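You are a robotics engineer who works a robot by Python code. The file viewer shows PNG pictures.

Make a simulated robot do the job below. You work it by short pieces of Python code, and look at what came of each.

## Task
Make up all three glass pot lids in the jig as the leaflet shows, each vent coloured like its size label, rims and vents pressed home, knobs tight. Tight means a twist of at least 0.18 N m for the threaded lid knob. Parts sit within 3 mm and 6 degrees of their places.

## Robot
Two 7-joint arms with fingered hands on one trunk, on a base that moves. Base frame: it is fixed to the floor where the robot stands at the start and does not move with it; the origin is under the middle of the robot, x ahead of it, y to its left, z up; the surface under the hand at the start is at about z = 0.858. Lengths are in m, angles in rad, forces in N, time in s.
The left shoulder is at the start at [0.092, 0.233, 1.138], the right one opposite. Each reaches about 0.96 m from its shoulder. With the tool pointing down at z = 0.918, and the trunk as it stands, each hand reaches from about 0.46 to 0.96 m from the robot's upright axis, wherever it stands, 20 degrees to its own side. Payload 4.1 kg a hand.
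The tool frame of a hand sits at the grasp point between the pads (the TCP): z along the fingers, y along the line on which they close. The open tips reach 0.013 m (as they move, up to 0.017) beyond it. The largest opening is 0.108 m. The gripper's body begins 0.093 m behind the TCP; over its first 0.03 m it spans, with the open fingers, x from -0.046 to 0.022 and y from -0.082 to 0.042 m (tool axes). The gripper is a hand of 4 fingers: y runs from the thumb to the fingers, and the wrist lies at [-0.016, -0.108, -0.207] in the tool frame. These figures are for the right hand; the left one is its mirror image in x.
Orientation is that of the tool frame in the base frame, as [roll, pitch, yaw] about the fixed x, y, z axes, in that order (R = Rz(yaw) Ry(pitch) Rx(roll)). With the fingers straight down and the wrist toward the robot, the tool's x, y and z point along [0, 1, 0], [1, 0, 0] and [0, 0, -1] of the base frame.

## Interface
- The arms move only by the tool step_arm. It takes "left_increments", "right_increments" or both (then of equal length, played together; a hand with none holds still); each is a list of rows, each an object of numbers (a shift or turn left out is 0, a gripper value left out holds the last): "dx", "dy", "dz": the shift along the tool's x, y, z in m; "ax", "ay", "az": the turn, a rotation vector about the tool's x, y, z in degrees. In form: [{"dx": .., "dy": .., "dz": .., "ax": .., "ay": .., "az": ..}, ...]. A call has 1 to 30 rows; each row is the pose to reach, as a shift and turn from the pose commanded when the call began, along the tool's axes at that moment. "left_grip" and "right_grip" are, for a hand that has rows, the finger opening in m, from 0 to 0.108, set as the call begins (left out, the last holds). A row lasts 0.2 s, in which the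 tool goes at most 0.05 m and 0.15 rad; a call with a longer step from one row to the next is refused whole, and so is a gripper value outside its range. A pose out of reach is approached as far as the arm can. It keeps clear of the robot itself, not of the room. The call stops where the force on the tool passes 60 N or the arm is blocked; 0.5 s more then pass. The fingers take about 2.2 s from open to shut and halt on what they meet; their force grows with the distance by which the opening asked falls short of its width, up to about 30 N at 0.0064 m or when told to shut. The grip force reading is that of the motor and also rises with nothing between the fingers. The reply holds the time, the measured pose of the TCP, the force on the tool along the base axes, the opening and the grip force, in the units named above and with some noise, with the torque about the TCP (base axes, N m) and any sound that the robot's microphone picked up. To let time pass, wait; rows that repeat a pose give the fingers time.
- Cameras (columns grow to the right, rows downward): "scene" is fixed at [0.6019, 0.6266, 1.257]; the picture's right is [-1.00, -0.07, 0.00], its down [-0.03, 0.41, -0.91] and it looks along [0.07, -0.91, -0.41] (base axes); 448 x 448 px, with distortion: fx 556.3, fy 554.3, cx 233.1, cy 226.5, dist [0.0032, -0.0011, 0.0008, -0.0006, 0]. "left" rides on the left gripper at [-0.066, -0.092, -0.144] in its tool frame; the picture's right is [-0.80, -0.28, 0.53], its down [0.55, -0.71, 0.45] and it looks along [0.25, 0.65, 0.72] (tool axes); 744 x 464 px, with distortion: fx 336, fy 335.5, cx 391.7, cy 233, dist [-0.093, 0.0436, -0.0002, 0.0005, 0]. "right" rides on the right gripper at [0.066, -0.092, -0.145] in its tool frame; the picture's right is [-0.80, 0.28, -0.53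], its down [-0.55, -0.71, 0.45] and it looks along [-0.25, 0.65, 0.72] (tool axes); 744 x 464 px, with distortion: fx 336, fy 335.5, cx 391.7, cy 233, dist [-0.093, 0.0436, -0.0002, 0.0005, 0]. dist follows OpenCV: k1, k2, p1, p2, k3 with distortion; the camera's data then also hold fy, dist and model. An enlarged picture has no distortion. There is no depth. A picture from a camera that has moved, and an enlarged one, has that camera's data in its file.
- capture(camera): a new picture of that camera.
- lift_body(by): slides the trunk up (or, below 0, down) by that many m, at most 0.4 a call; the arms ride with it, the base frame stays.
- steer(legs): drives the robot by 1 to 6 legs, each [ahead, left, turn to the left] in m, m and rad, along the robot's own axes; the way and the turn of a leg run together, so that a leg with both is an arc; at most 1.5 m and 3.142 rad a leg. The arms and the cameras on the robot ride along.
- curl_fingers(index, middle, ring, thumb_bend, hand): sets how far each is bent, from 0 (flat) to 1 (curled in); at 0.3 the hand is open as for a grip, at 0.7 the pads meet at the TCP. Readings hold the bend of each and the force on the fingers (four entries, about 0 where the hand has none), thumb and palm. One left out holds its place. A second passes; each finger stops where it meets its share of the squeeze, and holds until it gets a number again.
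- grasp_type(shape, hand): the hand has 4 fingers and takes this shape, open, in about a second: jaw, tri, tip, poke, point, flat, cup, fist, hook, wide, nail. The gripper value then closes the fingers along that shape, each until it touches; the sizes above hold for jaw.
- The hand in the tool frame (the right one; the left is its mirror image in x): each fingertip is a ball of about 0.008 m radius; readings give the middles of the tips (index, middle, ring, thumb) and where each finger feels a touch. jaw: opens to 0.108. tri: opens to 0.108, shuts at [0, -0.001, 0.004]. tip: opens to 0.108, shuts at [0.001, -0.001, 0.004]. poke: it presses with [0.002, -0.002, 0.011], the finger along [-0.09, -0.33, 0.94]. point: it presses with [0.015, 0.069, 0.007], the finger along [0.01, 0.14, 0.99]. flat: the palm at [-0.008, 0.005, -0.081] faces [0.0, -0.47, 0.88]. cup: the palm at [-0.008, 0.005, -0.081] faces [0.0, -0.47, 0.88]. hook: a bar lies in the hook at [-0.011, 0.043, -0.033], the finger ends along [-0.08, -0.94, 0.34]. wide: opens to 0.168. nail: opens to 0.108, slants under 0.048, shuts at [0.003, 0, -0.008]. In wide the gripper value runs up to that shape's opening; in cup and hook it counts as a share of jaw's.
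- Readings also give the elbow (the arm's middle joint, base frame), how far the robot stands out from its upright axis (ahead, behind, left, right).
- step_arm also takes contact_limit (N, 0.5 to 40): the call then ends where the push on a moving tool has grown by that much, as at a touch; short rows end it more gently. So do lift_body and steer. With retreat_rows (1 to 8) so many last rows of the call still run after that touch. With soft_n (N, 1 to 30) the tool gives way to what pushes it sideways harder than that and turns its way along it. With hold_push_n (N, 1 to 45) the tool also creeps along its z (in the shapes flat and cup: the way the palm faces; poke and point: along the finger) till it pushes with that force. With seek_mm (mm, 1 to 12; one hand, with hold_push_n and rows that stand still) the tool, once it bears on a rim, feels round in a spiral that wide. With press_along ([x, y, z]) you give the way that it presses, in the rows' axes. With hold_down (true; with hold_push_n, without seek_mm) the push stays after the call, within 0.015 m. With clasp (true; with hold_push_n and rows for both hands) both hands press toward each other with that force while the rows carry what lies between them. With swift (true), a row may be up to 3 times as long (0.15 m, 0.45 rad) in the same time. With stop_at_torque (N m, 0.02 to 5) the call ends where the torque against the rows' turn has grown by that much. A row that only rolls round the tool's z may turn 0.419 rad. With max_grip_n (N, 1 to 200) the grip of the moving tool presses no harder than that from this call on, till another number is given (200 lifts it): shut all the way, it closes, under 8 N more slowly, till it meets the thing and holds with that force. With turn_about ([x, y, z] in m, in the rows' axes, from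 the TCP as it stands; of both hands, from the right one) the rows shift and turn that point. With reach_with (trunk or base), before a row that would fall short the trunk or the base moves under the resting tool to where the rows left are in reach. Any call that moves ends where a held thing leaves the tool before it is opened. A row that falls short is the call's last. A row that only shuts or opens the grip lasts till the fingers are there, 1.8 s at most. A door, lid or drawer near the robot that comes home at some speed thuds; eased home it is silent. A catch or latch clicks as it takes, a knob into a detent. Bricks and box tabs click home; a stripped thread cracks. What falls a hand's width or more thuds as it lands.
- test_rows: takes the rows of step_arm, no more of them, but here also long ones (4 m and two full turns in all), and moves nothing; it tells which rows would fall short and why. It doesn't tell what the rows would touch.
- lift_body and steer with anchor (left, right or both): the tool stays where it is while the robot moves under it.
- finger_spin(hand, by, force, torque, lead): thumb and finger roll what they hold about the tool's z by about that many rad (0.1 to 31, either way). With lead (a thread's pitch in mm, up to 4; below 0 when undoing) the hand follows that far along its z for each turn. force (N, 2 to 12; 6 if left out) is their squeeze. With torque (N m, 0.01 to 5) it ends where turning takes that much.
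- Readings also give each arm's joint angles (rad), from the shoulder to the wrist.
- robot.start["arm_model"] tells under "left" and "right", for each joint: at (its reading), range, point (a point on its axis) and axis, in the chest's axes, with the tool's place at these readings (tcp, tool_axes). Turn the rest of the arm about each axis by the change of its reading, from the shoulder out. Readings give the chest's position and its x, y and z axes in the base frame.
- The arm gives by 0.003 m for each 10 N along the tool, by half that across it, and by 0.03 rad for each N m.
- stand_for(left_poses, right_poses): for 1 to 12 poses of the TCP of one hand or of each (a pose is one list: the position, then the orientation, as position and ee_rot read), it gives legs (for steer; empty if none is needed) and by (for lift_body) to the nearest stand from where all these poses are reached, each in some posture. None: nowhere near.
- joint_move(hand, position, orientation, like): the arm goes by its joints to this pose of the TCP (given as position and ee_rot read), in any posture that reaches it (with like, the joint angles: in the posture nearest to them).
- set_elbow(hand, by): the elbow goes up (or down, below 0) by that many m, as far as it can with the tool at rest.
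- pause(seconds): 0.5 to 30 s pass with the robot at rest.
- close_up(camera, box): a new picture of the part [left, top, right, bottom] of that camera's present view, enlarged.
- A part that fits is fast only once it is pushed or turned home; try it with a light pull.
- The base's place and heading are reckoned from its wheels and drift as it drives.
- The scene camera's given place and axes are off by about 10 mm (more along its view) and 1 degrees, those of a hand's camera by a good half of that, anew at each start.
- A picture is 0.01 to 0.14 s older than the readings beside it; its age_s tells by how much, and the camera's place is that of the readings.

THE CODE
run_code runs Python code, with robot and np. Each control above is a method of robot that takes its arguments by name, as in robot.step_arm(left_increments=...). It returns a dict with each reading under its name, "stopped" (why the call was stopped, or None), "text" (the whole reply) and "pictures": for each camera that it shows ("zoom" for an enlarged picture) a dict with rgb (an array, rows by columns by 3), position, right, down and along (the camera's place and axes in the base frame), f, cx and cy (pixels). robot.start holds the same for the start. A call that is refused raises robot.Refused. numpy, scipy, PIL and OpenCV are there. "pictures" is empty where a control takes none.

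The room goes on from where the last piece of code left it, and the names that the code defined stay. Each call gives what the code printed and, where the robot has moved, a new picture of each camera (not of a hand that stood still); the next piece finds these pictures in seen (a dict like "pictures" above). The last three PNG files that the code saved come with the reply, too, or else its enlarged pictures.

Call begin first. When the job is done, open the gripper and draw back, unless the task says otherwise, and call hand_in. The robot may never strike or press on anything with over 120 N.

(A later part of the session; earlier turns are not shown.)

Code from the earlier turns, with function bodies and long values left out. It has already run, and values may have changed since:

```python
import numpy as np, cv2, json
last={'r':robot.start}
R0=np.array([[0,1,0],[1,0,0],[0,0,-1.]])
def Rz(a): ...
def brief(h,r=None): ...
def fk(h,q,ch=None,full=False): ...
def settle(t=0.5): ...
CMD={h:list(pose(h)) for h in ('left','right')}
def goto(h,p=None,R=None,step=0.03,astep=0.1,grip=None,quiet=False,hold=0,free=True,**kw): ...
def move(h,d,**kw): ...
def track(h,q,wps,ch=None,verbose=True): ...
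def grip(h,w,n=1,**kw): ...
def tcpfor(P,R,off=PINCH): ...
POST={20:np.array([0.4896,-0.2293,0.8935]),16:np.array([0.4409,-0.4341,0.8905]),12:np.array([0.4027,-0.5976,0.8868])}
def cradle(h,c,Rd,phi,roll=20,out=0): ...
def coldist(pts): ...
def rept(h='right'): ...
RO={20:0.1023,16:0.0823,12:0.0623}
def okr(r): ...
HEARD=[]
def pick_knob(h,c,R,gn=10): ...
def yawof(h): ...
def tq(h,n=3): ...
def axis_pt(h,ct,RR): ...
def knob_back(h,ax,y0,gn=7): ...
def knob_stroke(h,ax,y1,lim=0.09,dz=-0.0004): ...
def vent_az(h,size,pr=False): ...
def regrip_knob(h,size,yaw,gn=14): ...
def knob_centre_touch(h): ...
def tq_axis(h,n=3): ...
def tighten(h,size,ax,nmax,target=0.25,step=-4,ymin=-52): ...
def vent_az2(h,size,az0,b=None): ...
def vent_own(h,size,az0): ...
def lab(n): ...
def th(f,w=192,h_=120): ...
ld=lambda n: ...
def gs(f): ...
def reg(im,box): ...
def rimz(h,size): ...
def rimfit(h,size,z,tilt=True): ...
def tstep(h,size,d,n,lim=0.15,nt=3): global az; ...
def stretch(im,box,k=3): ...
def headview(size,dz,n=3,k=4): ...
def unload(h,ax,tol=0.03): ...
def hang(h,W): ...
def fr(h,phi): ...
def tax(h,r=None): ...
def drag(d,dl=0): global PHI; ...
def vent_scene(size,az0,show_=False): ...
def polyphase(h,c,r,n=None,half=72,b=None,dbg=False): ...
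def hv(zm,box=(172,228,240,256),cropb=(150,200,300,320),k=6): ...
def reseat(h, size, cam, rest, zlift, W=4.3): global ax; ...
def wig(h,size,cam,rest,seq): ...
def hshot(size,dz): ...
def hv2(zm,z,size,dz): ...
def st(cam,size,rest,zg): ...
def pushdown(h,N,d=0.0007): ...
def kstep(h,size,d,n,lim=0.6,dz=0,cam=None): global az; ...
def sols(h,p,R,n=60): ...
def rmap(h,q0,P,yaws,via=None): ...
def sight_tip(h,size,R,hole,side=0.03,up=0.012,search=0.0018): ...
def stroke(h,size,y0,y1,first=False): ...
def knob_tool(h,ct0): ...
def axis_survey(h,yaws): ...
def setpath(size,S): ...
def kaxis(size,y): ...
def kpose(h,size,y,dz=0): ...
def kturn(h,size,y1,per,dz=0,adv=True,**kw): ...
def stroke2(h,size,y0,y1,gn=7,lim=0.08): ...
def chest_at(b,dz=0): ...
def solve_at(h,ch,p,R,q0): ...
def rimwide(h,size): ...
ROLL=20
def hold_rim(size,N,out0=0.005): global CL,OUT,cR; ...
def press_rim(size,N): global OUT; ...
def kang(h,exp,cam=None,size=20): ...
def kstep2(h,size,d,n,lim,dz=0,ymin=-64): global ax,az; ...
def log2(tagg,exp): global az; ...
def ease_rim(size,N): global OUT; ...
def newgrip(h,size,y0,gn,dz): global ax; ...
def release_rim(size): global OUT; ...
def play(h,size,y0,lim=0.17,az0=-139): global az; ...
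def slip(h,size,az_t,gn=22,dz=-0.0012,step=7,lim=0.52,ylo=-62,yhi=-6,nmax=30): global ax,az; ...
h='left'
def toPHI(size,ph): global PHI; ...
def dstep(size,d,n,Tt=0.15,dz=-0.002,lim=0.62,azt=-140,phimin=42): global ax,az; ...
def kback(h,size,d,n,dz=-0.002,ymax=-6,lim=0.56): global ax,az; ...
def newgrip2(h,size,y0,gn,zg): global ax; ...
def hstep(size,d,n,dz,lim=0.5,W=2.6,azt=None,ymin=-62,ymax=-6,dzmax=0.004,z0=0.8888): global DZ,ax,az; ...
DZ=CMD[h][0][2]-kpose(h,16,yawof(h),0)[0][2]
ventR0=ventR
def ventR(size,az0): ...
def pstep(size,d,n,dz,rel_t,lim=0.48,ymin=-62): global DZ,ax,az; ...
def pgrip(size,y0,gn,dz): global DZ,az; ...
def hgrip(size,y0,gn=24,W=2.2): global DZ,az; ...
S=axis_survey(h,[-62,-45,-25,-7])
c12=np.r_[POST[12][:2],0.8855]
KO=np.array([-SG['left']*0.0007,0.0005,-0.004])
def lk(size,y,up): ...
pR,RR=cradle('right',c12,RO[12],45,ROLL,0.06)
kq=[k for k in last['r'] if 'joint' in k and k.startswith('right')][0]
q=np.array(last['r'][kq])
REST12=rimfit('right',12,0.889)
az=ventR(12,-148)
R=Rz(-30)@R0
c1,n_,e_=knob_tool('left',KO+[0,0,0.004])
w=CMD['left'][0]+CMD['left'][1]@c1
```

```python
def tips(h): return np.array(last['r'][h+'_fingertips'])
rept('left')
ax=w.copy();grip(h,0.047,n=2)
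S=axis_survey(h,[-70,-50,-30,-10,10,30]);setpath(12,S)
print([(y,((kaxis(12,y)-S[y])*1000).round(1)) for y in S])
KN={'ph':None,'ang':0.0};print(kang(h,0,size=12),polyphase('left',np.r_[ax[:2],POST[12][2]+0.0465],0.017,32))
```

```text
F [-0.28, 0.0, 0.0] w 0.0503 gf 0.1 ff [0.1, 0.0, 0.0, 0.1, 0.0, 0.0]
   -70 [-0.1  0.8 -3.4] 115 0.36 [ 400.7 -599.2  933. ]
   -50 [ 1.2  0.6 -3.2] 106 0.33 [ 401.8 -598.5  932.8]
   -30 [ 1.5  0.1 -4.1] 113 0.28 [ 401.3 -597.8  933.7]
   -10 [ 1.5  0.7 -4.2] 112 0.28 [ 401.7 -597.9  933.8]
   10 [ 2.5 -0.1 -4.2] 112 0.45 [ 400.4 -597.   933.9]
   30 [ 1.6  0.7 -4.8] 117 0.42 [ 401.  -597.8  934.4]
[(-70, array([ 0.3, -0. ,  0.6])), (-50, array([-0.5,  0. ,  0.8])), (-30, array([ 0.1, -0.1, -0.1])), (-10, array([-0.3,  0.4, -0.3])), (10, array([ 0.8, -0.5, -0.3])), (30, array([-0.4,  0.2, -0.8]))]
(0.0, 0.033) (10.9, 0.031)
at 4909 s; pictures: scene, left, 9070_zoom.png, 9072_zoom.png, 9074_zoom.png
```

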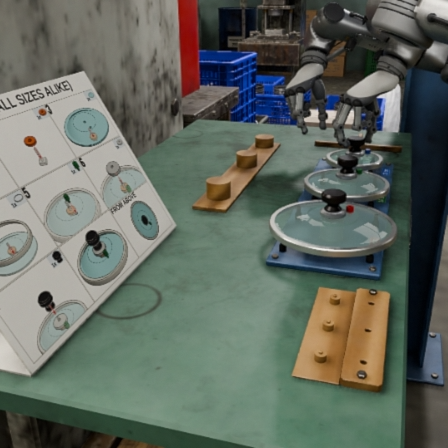

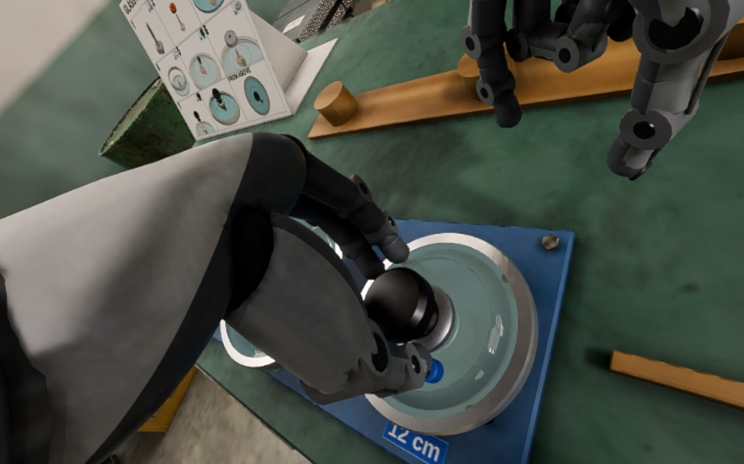

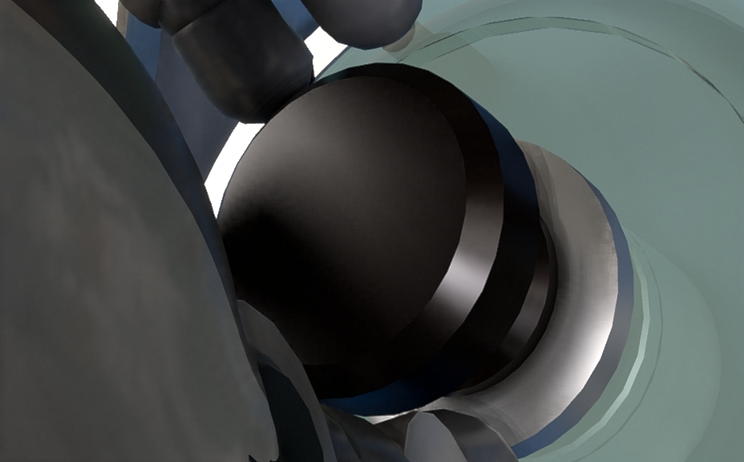

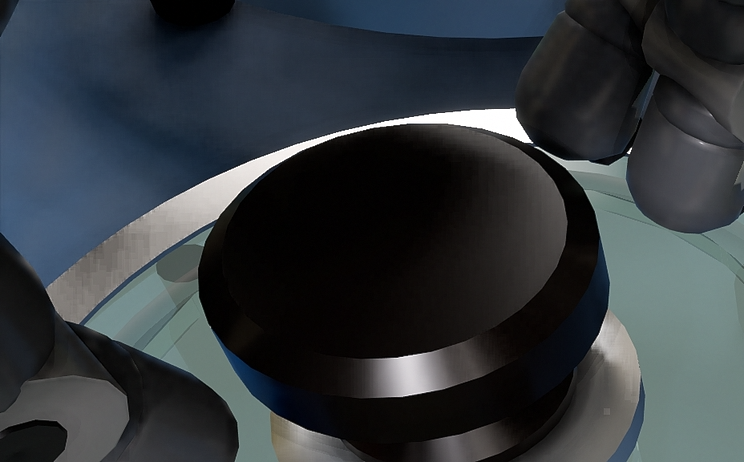

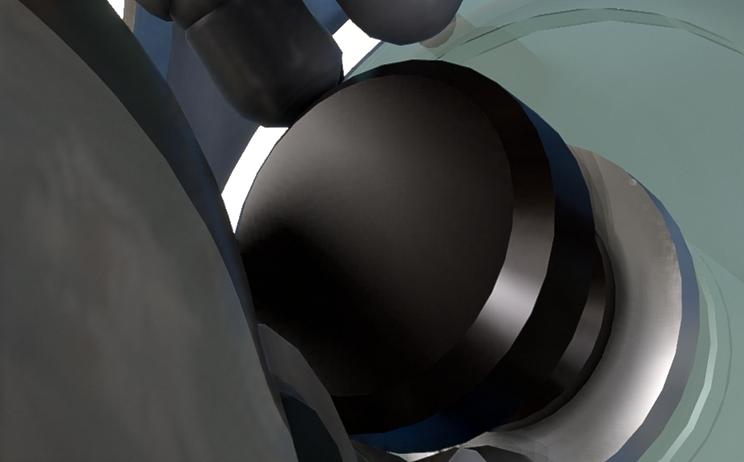

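```python
def ventR(size,az0):
    try: return ventR0(size,az0)
    except Exception as e: print('  vent not found');return az0
az=ventR(12,-148.6);print(az)
pgrip(12,28,22,-0.0035)
print(pstep(12,-7,14,-0.0035,-999,lim=0.22,ymin=-70))
```

```text
-148.4
  open F [0.08, 0.09, -0.39] z err 0.8
  grip [0.86, -0.39, 0.0] 22.2 (0.4, 0.032) [[-0.0078, 0.0168, 0.0048], [0.0087, 0.0185, 0.0047], None, [0.0032, -0.0191, 0.0034]] [[-0.0091, 0.021, 0.004], [0.0099, 0.0231, 0.0041], [0.0268, -0.0051, -0.0713], [0.0024, -0.026, 0.0029]] [9.3, 10.3, 0.0, 0.0, 19.0, 0.1]
  start -148.3 0.2 rel 148.5 (np.float64(0.0201634569967756), array([1.53, 0.61, 4.7 ]))
21 dz -3.5 T 0.035 [ 2.3 -2.   2.7] gf 22.2 knob (-6.3, 0.033) vent -148.3 rel 142.0
14 dz -3.5 T 0.068 [ 2.2 -2.3  2.5] gf 22.0 knob (-12.4, 0.027) vent -149.1 rel 136.7
7 dz -3.5 T 0.114 [ 1.8 -1.8  2.8] gf 21.9 knob (-19.8, 0.028) vent -149.6 rel 129.8
0 dz -3.5 T 0.098 [ 1.8 -2.2  3.1] gf 21.6 knob (-28.1, 0.03) vent -149.8 rel 121.7
-7 dz -3.5 T 0.127 [ 0.5 -2.   3.3] gf 22.5 knob (-35.1, 0.031) vent -150.0 rel 114.9
-14 dz -3.5 T 0.152 [ 0.2 -5.2  2.4] gf 21.7 knob (-41.4, 0.032) vent -150.6 rel 109.2
-21 dz -3.5 T 0.152 [ 0.5 -5.   2.4] gf 21.9 knob (-48.5, 0.031) vent -151.1 rel 102.6
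-28 dz -3.5 T 0.157 [ 2.  -2.7  1.3] gf 22.2 knob (-55.4, 0.031) vent -151.5 rel 96.1
-35 dz -3.5 T 0.156 [-0.  -2.6  2.7] gf 22.0 knob (-61.9, 0.03) vent -151.8 rel 89.9
-42 dz -3.5 T 0.221 [ 0.4 -4.7  2.6] gf 22.0 knob (-68.6, 0.026) vent -152.4 rel 83.8
lim
at 4942 s; pictures: scene, left, 9168_zoom.png, 9170_zoom.png, 9172_zoom.png
```

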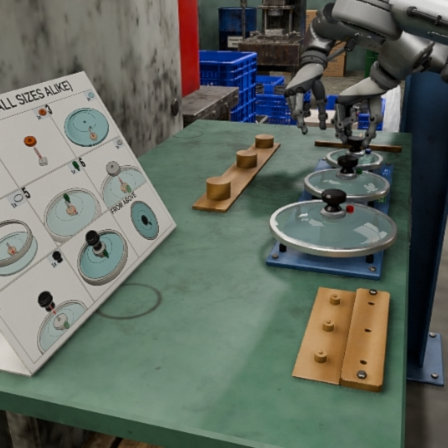

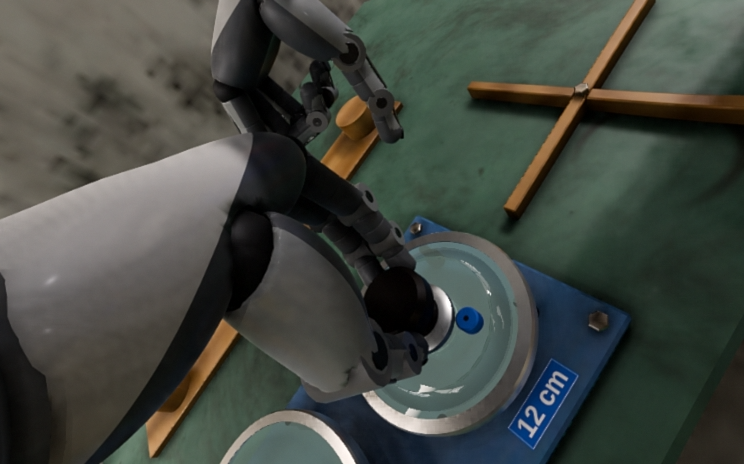

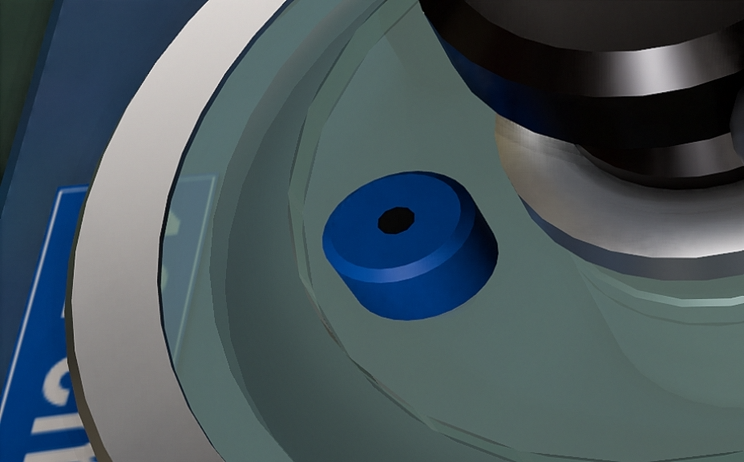

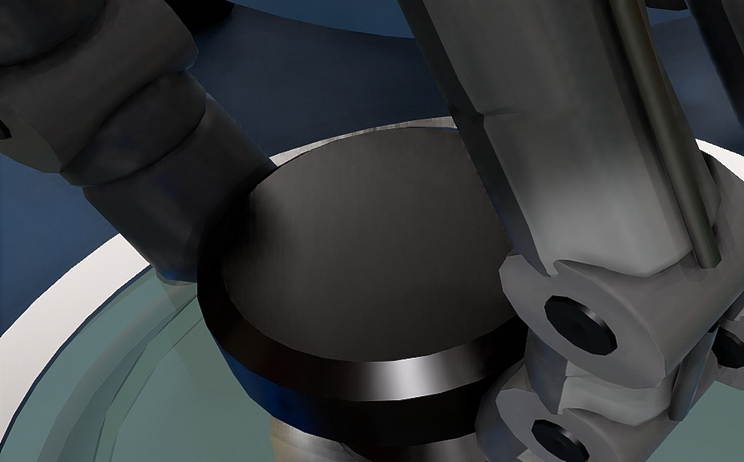

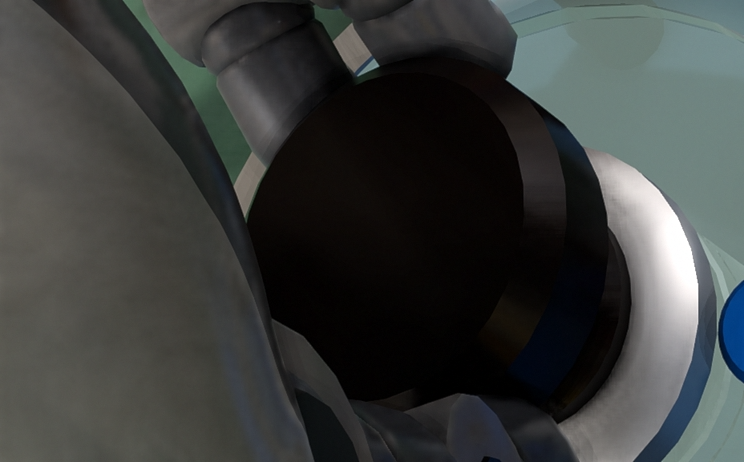

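```python
hgrip(12,-66,gn=20,W=1.5)
REST12=rimfit('right',12,0.889)[0];print(REST12)
print(hstep(12,-1.5,3,DZ,lim=0.1,W=1.9,ymin=-73,ymax=30))
print(hstep(12,2,8,DZ,lim=0.1,W=1.9,ymin=-73,ymax=30))
```

```text
open F [0.21, 0.07, 0.03] z err 0.0
  grip [0.78, -0.4, 0.0] 14.6 (-66.6, 0.032) [[-0.0083, 0.0171, 0.0035], [0.0065, 0.0169, 0.0037], None, [0.0019, -0.021, 0.0038]] [[-0.0097, 0.0211, 0.004], [0.0098, 0.0207, 0.003], [0.0271, -0.0044, -0.0716], [0.0023, -0.0273, 0.003]] [6.9, 6.5, 0.1, 0.0, 12.5, 0.0]
  hang 5 [ 0.9 -1.8 -3.2]
  start -151.1 -66.6 rel 84.5
[ 0.4029 -0.5991  0.892 ]
-68 dz 1.5 T 0.064 [ 0.9 -1.9 -3. ] gf 19.9 knob (-67.3, 0.034) vent -151.7 rim [ 403.  -599.1  892.1] [-1.  0.]
-69 dz 1.1 T 0.139 [ 0.6 -2.1 -2.9] gf 19.9 knob (-67.8, 0.03) vent -152.3 rim [ 402.9 -599.   892.1] [-1.1  0.1]
lim
-67 dz 1.1 T 0.056 [ 0.8 -2.3 -3.1] gf 20.1 knob (-67.5, 0.029) vent -151.8 rim [ 403.  -599.   892.2] [-1.   0.3]
-65 dz 0.7 T -0.005 [ 0.9 -1.6 -2.2] gf 20.6 knob (-65.9, 0.027) vent -150.3 rim [ 402.8 -598.9  892.3] [-1.3  0.3]
-63 dz 0.3 T 0.04 [ 1.4 -1.5 -2.3] gf 20.1 knob (-66.0, 0.033) vent -148.2 rim [ 402.6 -598.4  891.7] [-0.9  0.2]
-61 dz -0.1 T -0.016 [ 1.3 -1.9 -0.9] gf 20.2 knob (-62.9, 0.022) vent -147.0 rim [ 402.7 -598.5  891.2] [-1.5  0.1]
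-59 dz -0.5 T -0.053 [ 1.1 -2.3 -1.2] gf 19.9 knob (-62.1, 0.036) vent -145.6 rim [ 402.9 -598.9  891.4] [-1.7  0.3]
-57 dz -0.9 T -0.08 [ 1.4 -2.1 -0.7] gf 20.0 knob (-59.4, 0.028) vent -143.9 rim [ 403. -599.  891.] [-1.8  0.2]
-55 dz -1.3 T -0.179 [ 1.1 -2.4 -0.3] gf 20.2 knob (-59.3, 0.03) vent -143.7 rim [ 403.  -598.9  891. ] [-1.5  0.5]
lim
at 4987 s; pictures: scene, left, 9296_zoom.png, 9298_zoom.png, 9300_zoom.png
```

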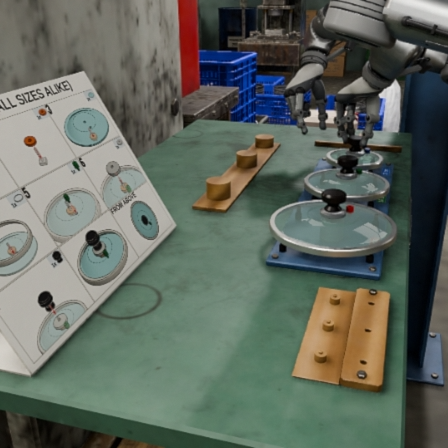

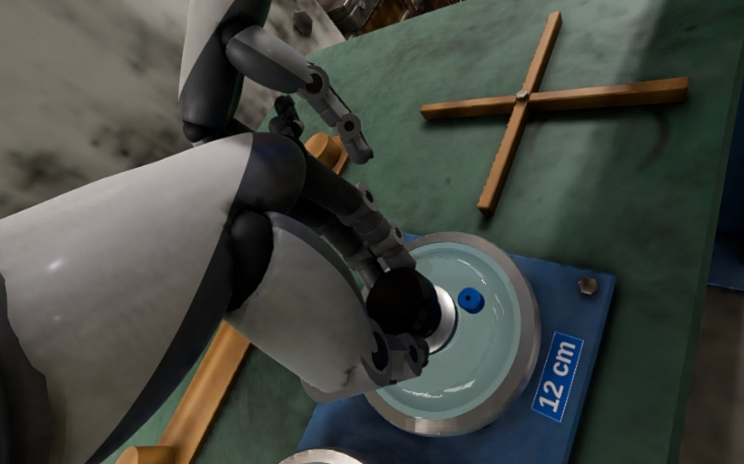

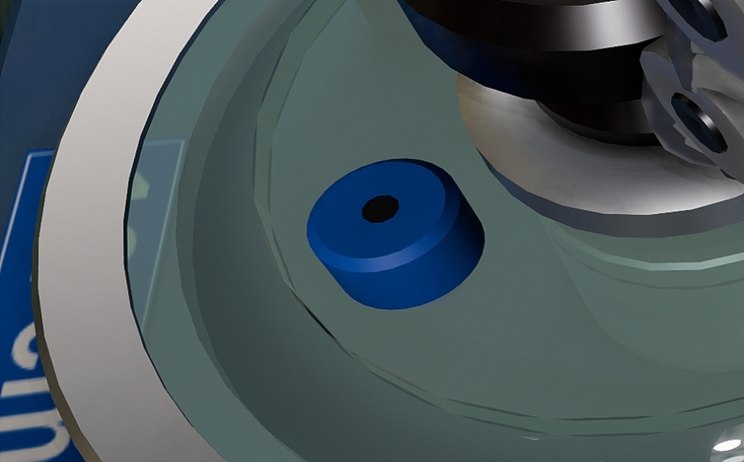

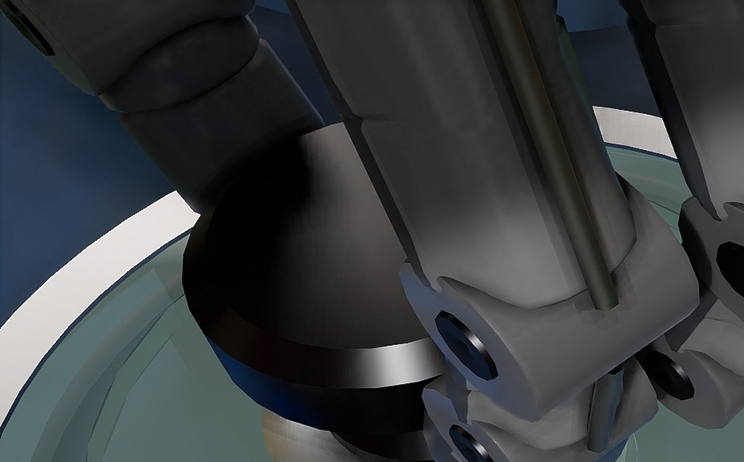

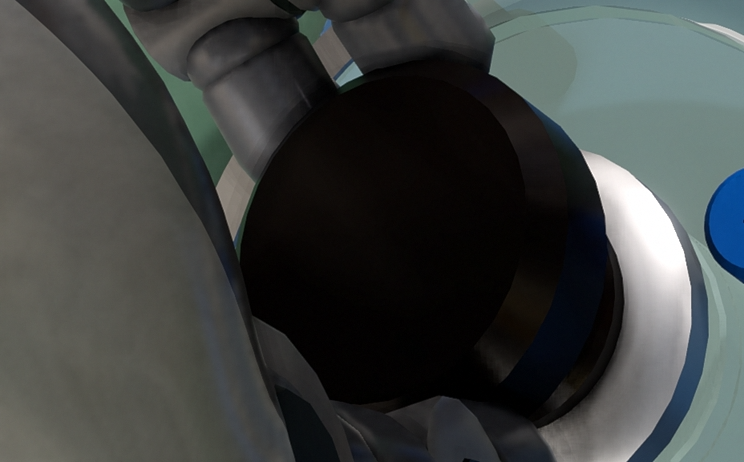

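```python
REST12=np.array([0.4031,-0.5987,0.8889])
okr(kturn(h,12,-62.5,1.5,dz=DZ,adv=False));print(tq_axis(h,1)[:2],ventR(12,-148))
okr(goto(h,*kpose(h,12,-62.5,0.010),step=0.0015,quiet=True,free=False))
Fm,dz=st('right',12,REST12,0.012);a0=ventR(12,-148);print(a0,kang(h,-4,size=12))
assert Fm[2]>-3 and dz>0.009
okr(kturn(h,12,27.5,4,dz=0.010,adv=False))
Fm,dz=st('right',12,REST12,0.012);Fm,dz=st('right',12,REST12,0.012);a1=ventR(12,a0+90);print(a1,vent_own('right',12,a1))
```

```text
(np.float64(0.02839541835196424), array([ 1.34, -1.9 , -2.72])) -150.1
  cmd [ 400.3 -598.8  939.4] F [ 0.   0.5 -2.3] T 0.0 [-1.3  0.  12.6] [-0.5  1.4]
-155.7 (-64.8, 0.041)
  cmd [ 400.6 -598.5  939.4] F [ 0.  -0.5 -2.1] T -0.001 [-0.1 -1.2 11.5] [-0.6 -0.6]
  cmd [ 400.6 -598.5  939.4] F [ 0.  -0.2 -2.3] T -0.01 [-0.1 -1.4 11.7] [-0.5 -0.1]
-55.3 (np.float64(-55.4), np.float64(28.9), np.float64(1.0))
at 5000 s; pictures: scene, left, 9328_zoom.png, 9330_zoom.png, 9332_zoom.png
```

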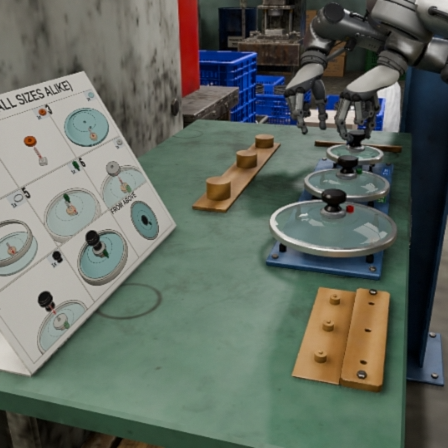

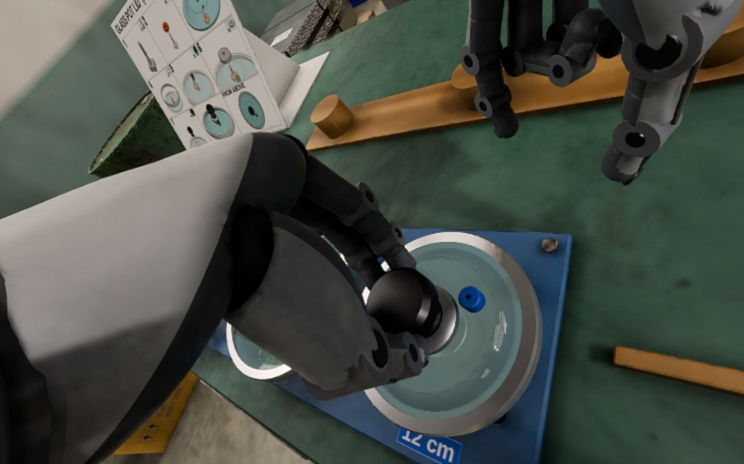

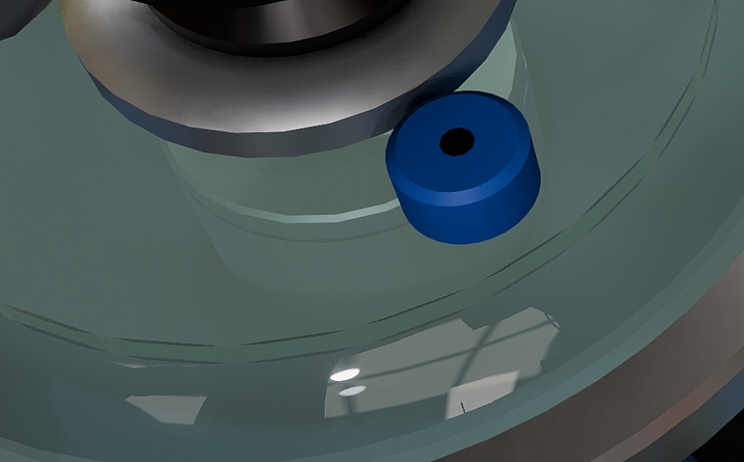

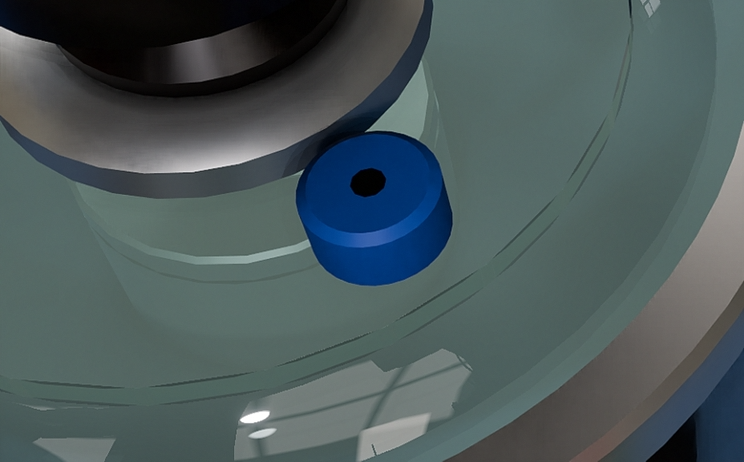

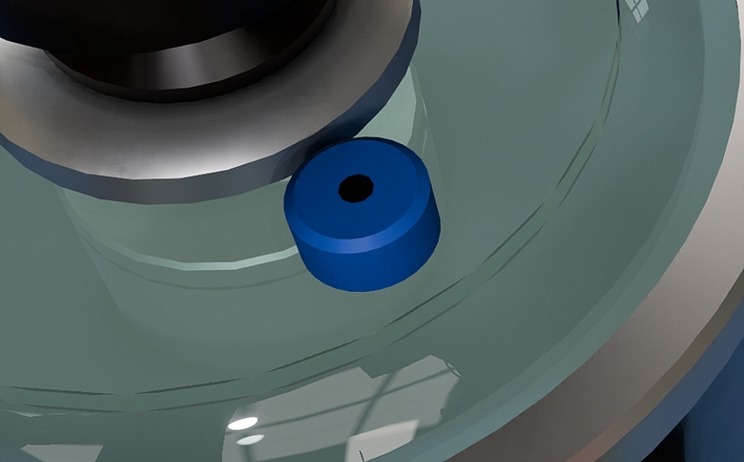

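```python
okr(kturn(h,12,29.3,1.5,dz=0.010,adv=False))
okr(move('left',[0.0001,0.0013,-0.005],step=0.001,quiet=True,free=False))
Fm,dz=st('right',12,REST12,0.0065);c_=rimfit('right',12,0.8955)[0];print(c_-REST12,ventR(12,-58))
d_=(REST12-c_)*[1,1,0]
if np.linalg.norm(d_)>0.0004: okr(move('left',d_*0.8,step=0.001,quiet=True,free=False))
for k in range(14):
    okr(move('left',[0,0,-0.0007],step=0.001,quiet=True,free=False))
    Fm,dz=st('right',12,REST12,max(dz-0.0007,0))
    if Fm[2]>0.0: break
az=ventR(12,-58);print(az)
```

```text
cmd [ 400.7 -597.2  934.4] F [ 0.1 -0.  -2.3] T 0.02 [0.6 0.4 6.3] [-0.6 -0. ]
[0.0005 0.0003 0.0065] -52.1
  cmd [ 400.3 -597.5  933.7] F [ 0.2 -0.  -2.5] T -0.0 [-0.6 -0.1  5.7] [-0.8 -0.1]
  cmd [ 400.3 -597.5  933. ] F [-0.   0.3 -2.2] T 0.0 [ 0.  -0.9  5.1] [-1.   0.4]
  cmd [ 400.3 -597.5  932.3] F [ 0.2  0.4 -1.5] T 0.001 [-0.7 -0.6  4.3] [-1.   0.7]
  cmd [ 400.3 -597.5  931.6] F [-0.1  0.2 -1.9] T 0.0 [-0.4 -0.2  3.8] [-1.1  0.7]
  cmd [ 400.3 -597.5  930.9] F [ 0.3  0.5 -2.1] T -0.009 [-0.8  0.   3.2] [-0.1 -0.8]
  cmd [ 400.3 -597.5  930.2] F [ 0.1  0.5 -2. ] T -0.02 [-0.4  0.1  2.2] [-0.4 -0.4]
  cmd [ 400.3 -597.5  929.5] F [-0.1  0.9 -1.8] T 0.002 [-0.7  0.   1.7] [-0.  -1.1]
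  cmd [ 400.3 -597.5  928.8] F [ 0.   1.1 -1.5] T -0.019 [-0.3 -0.2  0.9] [-0.2 -1.2]
  cmd [ 400.3 -597.5  928.1] F [ 0.5  0.9 -1.6] T 0.013 [-0.7  0.   0.4] [-0.5 -0.8]
  cmd [ 400.3 -597.5  927.4] F [ 0.1 -0.2 -0.9] T 0.039 [-0.6  0.1 -0.2] [-0.1 -0.4]
  cmd [ 400.3 -597.5  926.7] F [-0.1 -0.2  2. ] T -0.0 [-0.7 -0.1  0.4] [-0.1 -0.1]
-58.0
at 5024 s; pictures: scene, left, 9344_zoom.png, 9346_zoom.png, 9393_zoom.png
```

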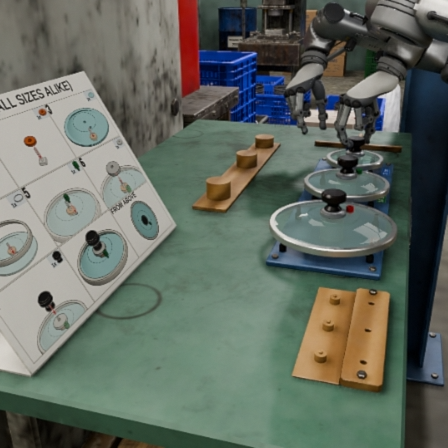

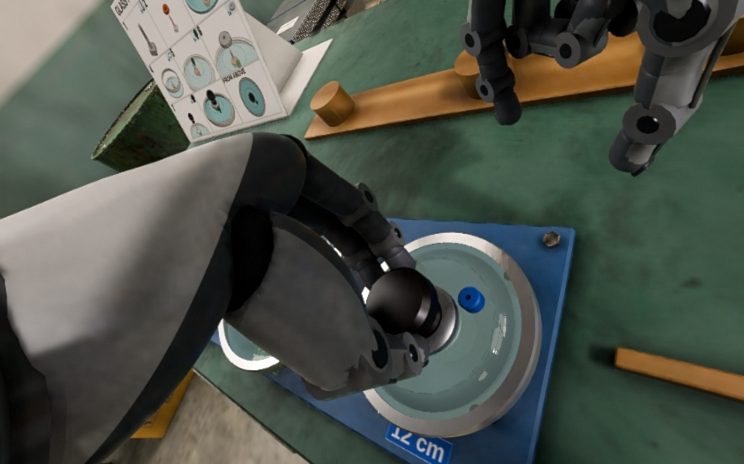

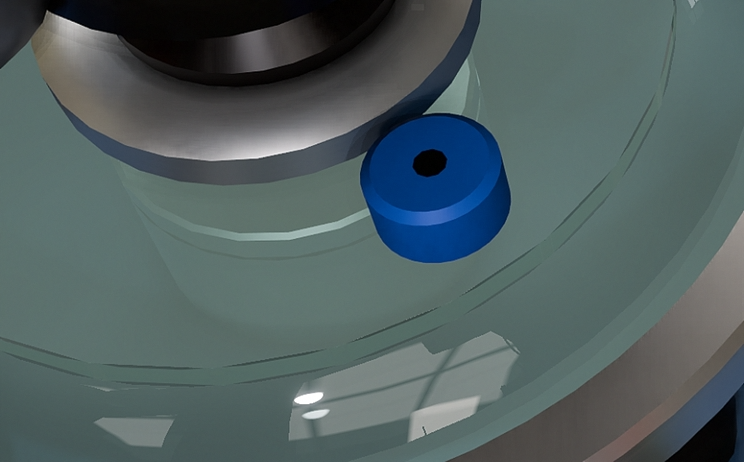

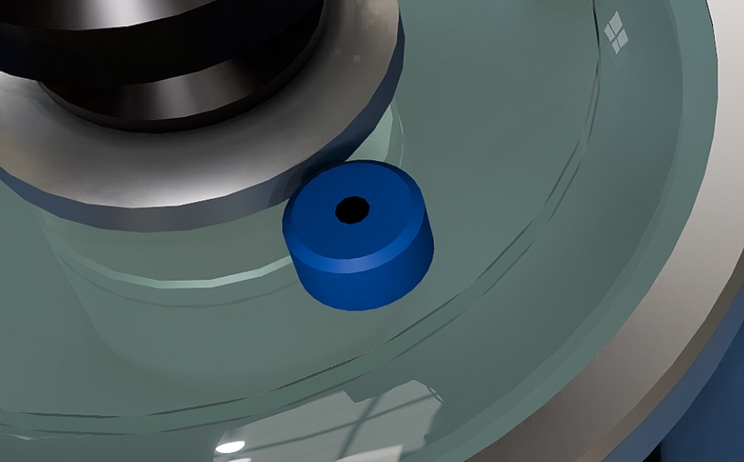

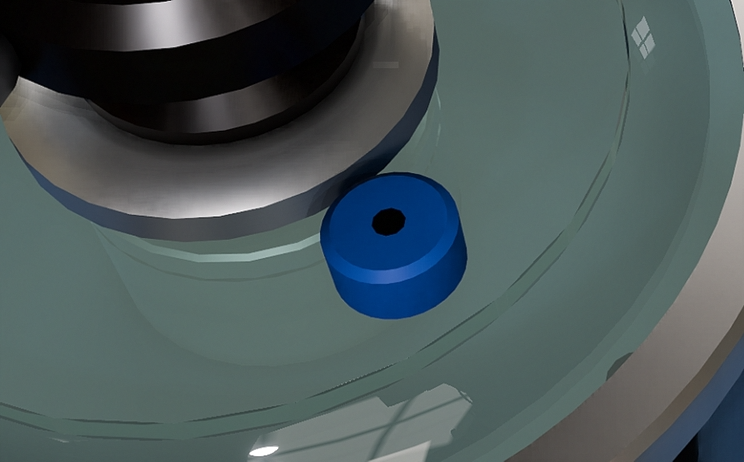

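```python
kang(h,0,size=12);KN['ang']=-63.5;DZ=-0.0025
hgrip(12,28,gn=25,W=0.9)
print(hstep(12,-6,16,DZ,lim=0.44,W=1.6,ymin=-70,ymax=30,azt=-146))
```

```text
open F [0.22, 0.09, -0.26] z err 0.4
  grip [-0.16, 1.58, 0.09] 17.9 (-64.6, 0.032) [[-0.0078, 0.0165, 0.0043], [0.0057, 0.017, 0.0039], None, [0.0022, -0.0214, 0.003]] [[-0.0106, 0.0201, 0.0042], [0.0094, 0.0216, 0.0039], [0.0268, -0.0049, -0.0708], [0.0029, -0.027, 0.0027]] [8.5, 9.3, 0.0, 0.0, 16.2, 0.0]
  hang 5 [ 0.   0.2 -2. ]
  start -57.7 -63.4 rel -5.7
22 dz 1.5 T 0.179 [ 1.3 -0.5 -0.5] gf 24.9 knob (-68.0, 0.03) vent -62.0 rim [ 402.8 -598.3  891.8] [-0.8  0.5]
16 dz 1.1 T 0.223 [1.4 0.8 2.5] gf 25.2 knob (-74.5, 0.034) vent -62.8 rim [ 402.8 -598.7  891.8] [-0.8  1.1]
10 dz 0.7 T 0.286 [ 2.3 -0.6  0.5] gf 25.4 knob (-80.3, 0.033) vent -62.8 rim [ 402.7 -598.6  892.3] [-0.7  0.8]
4 dz 0.3 T 0.146 [-0.1  0.6  0. ] gf 24.6 knob (-87.4, 0.034) vent -63.3 rim [ 402.7 -598.6  892. ] [-0.7  0.4]
-2 dz -0.1 T 0.154 [-0.8 -0.3  2.4] gf 24.9 knob (-93.2, 0.034) vent -63.6 rim [ 402.8 -598.6  892.1] [-0.7  0.7]
-8 dz -0.5 T 0.174 [-0.5  0.1  2.7] gf 24.8 knob (-99.2, 0.03) vent -65.3 rim [ 403.  -598.6  891.5] [-0.3  0.5]
-14 dz -0.9 T 0.313 [ 0.2 -1.6  3.5] gf 25.5 knob (-103.6, 0.03) vent -65.8 rim [ 402.9 -598.7  892.1] [-0.8  0.6]
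-20 dz -1.3 T 0.16 [ 2.1 -1.4 -0. ] gf 24.4 knob (-110.9, 0.032) vent -70.7 rim [ 402.7 -598.4  890.5] [-1.   0.5]
-26 dz -1.3 T 0.177 [ 0.2 -2.3  0. ] gf 25.2 knob (-116.0, 0.032) vent -73.9 rim [ 402.8 -598.3  890.1] [-0.5  0.8]
-32 dz -1.3 T 0.19 [ 0.4 -2.7  0.2] gf 25.2 knob (-122.0, 0.03) vent -77.1 rim [ 402.8 -598.5  890.2] [-0.9  0.6]
-38 dz -1.3 T 0.184 [-0.3 -0.7 -2.4] gf 25.1 knob (-128.7, 0.032) vent -80.3 rim [ 403.1 -598.5  890.2] [-0.4  0.2]
-44 dz -1.3 T 0.209 [ 1.5 -2.2 -0.3] gf 24.8 knob (-134.3, 0.033) vent -84.2 rim [ 402.8 -598.5  889.9] [-0.5  0.6]
-50 dz -0.9 T 0.203 [-0.  -2.8 -1.6] gf 25.5 knob (-139.7, 0.032) vent -87.3 rim [ 403.1 -598.6  889.9] [-0.2  0.8]
-56 dz -0.9 T 0.223 [ 0.8 -2.2 -2.3] gf 25.0 knob (-145.2, 0.029) vent -90.7 rim [ 402.8 -598.6  890.2] [-0.5  0.8]
-62 dz -0.9 T 0.266 [ 1.  -1.6 -0.8] gf 25.1 knob (-151.3, 0.035) vent -94.7 rim [ 402.8 -598.6  890. ] [-0.6  0.9]
-68 dz -0.9 T 0.246 [ 0.9 -0.6 -3. ] gf 25.2 knob (-157.4, 0.033) vent -98.4 rim [ 402.9 -598.6  890.1] [-0.5  0.7]
n
at 5091 s; pictures: scene, left, 9577_zoom.png, 9579_zoom.png, 9581_zoom.png
```

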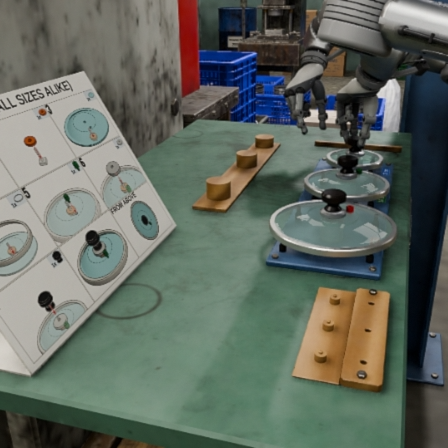

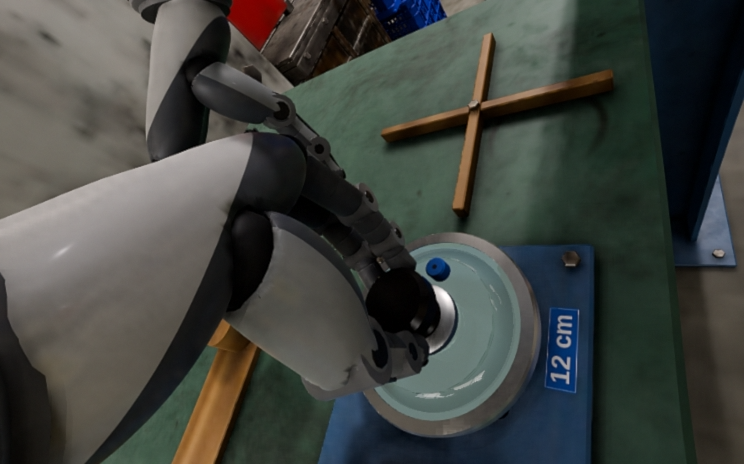

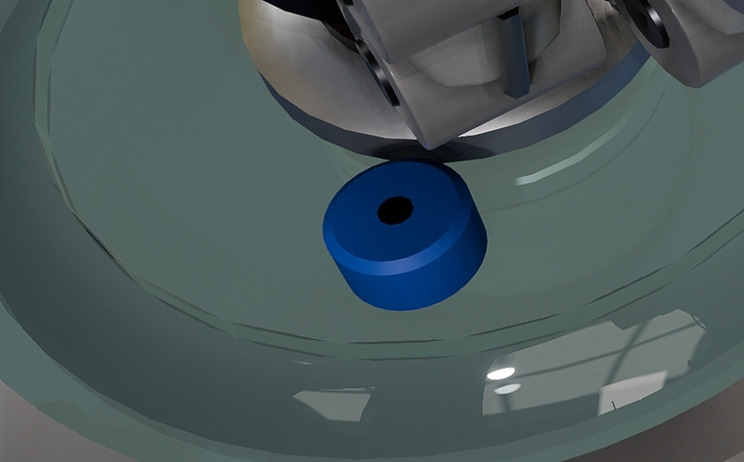

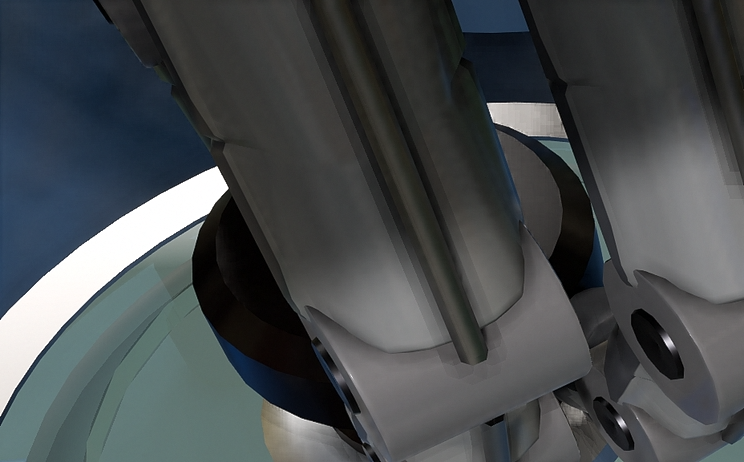

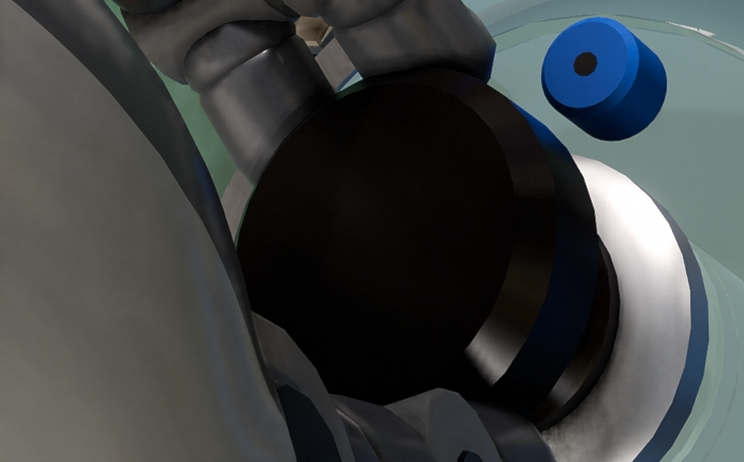

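```python
pgrip(12,10,27,-0.0006)
print(hstep(12,-4,20,-0.0006,lim=0.45,W=1.6,ymin=-70,ymax=30,azt=-147,dzmax=0.001))
```

```text
open F [-0.17, 0.04, 0.26] z err 1.2
  grip [0.04, -0.07, 0.06] 26.5 (-152.1, 0.032) [[-0.0069, 0.0169, 0.0035], [0.0076, 0.0167, 0.0041], None, [0.0011, -0.0195, 0.003]] [[-0.0098, 0.0214, 0.0035], [0.011, 0.0211, 0.0033], [0.0267, -0.0032, -0.0704], [0.0018, -0.0266, 0.0025]] [12.5, 12.0, 0.0, 0.1, 24.9, 0.0]
  start -93.2 -152.5 rel -59.3 (np.float64(0.009400941353250649), array([-0.8 , -0.24,  0.03]))
6 dz -0.6 T 0.135 [-1.2 -0.9 -0.5] gf 26.3 knob (-156.3, 0.029) vent -97.5 rim [ 403.1 -598.7  890.2] [-0.2  0.8]
2 dz -0.6 T 0.159 [ 1.  -0.8 -0.4] gf 26.9 knob (-159.8, 0.03) vent -101.1 rim [ 402.9 -598.5  890.4] [-0.3  0.9]
-2 dz -0.6 T 0.264 [-0.2 -0.7 -0.8] gf 27.2 knob (-163.3, 0.03) vent -104.4 rim [ 403.1 -598.6  890.6] [-0.1  1.1]
-6 dz -0.6 T 0.26 [-1.  -0.7  0. ] gf 27.0 knob (-167.3, 0.032) vent -107.4 rim [ 403.2 -598.5  890.1] [0.2 0.1]
-10 dz -0.6 T 0.284 [-2.4 -1.1 -0.2] gf 26.8 knob (-170.7, 0.031) vent -110.6 rim [ 403.3 -598.5  890. ] [0.  0.2]
-14 dz -0.6 T 0.328 [-1.5 -1.4 -0.4] gf 26.9 knob (-174.5, 0.03) vent -114.2 rim [ 403.2 -598.6  890.3] [0.2 0.8]
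-18 dz -0.6 T 0.318 [-1.2 -0.9 -0.4] gf 26.8 knob (-178.1, 0.031) vent -117.4 rim [ 403.2 -598.6  890.6] [0.4 0.7]
-22 dz -0.6 T 0.363 [-1.7  0.3 -0. ] gf 27.0 knob (-182.2, 0.032) vent -120.3 rim [ 403.3 -598.6  890.2] [0.3 0.1]
-26 dz -0.6 T 0.339 [-2.  1. -0.] gf 27.2 knob (-186.0, 0.034) vent -123.1 rim [ 403.4 -598.8  890.1] [ 0.6 -0.2]
-30 dz -0.6 T 0.382 [-2.5 -2.2  0.2] gf 27.2 knob (-189.4, 0.032) vent -126.4 rim [ 403.4 -598.8  890.3] [ 0.7 -0. ]
-34 dz -0.6 T 0.389 [-2.2 -1.6  0.3] gf 26.8 knob (-193.0, 0.028) vent -130.0 rim [ 403.3 -598.7  890.3] [0.7 0.1]
-38 dz -0.6 T 0.377 [-0.5 -2.3 -0.1] gf 26.9 knob (-196.9, 0.029) vent -133.3 rim [ 403.3 -598.7  890.4] [0.4 0.1]
-42 dz -0.6 T 0.397 [ 0.3 -1.8 -2.4] gf 26.8 knob (-200.6, 0.034) vent -137.0 rim [ 403.2 -598.8  890.6] [0.6 0.2]
-46 dz -0.6 T 0.487 [-2.3 -1.6 -0.1] gf 27.6 knob (-202.7, 0.022) vent -139.9 rim [ 403.3 -598.8  890.5] [1.2 0.3]
lim
at 5143 s; pictures: scene, left, 9730_zoom.png, 9732_zoom.png, 9734_zoom.png
```

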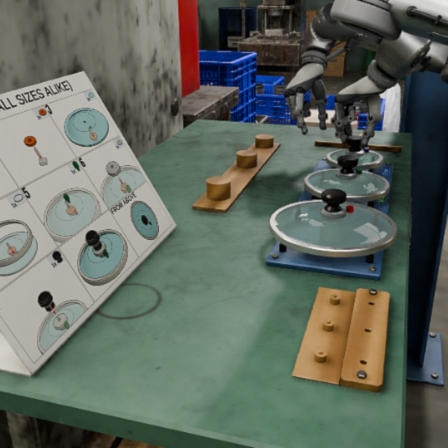

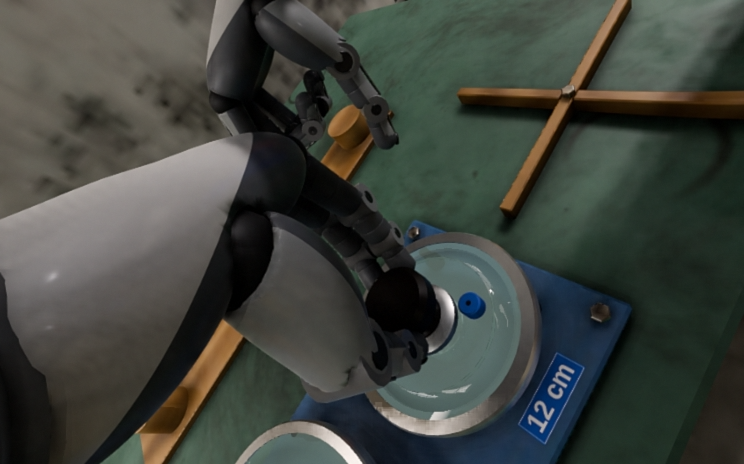

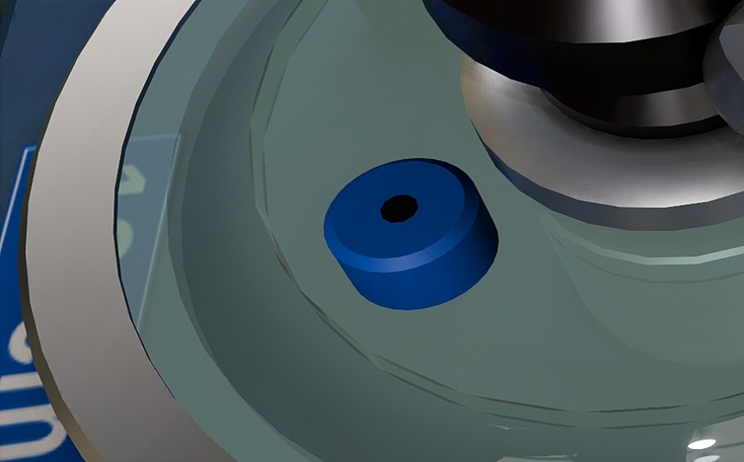

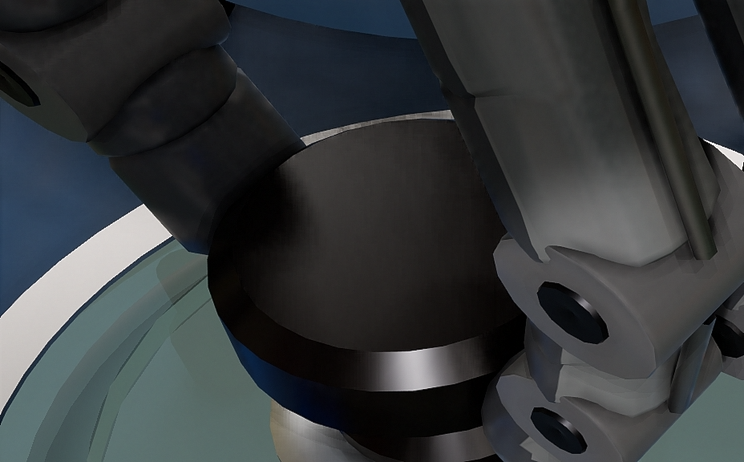

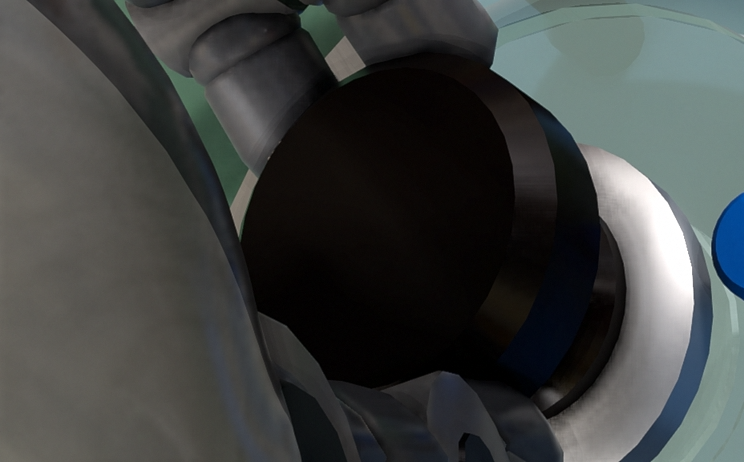

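```python
T,Fm,_=tq_axis(h,3);print(T,Fm,kang(h,0,size=12),ventR(12,az))
print(hstep(12,-1.5,8,-0.0008,lim=0.56,W=0.1,ymin=-70,ymax=30,azt=-149,dzmax=0.001));print(HEARD[-1:])
```

```text
0.4762423610441226 [-2.1267 -1.7067 -0.2933] (-201.8, 0.032) -140.3
-48 dz -0.8 T 0.558 [-1.8 -0.2 -0.2] gf 27.3 knob (-202.5, 0.031) vent -140.3 rim [ 403.3 -599.1  890.8] [1.3 0.2]
-49 dz -0.8 T 0.619 [-0.4 -0.7 -0.1] gf 27.3 knob (-204.1, 0.035) vent -141.0 rim [ 403.2 -598.8  890.3] [ 0.4 -0.1]
lim
[(1536.7, 'heard: snap')]
at 5149 s; pictures: scene, 9755_zoom.png, 9762_zoom.png, 9764_zoom.png
```

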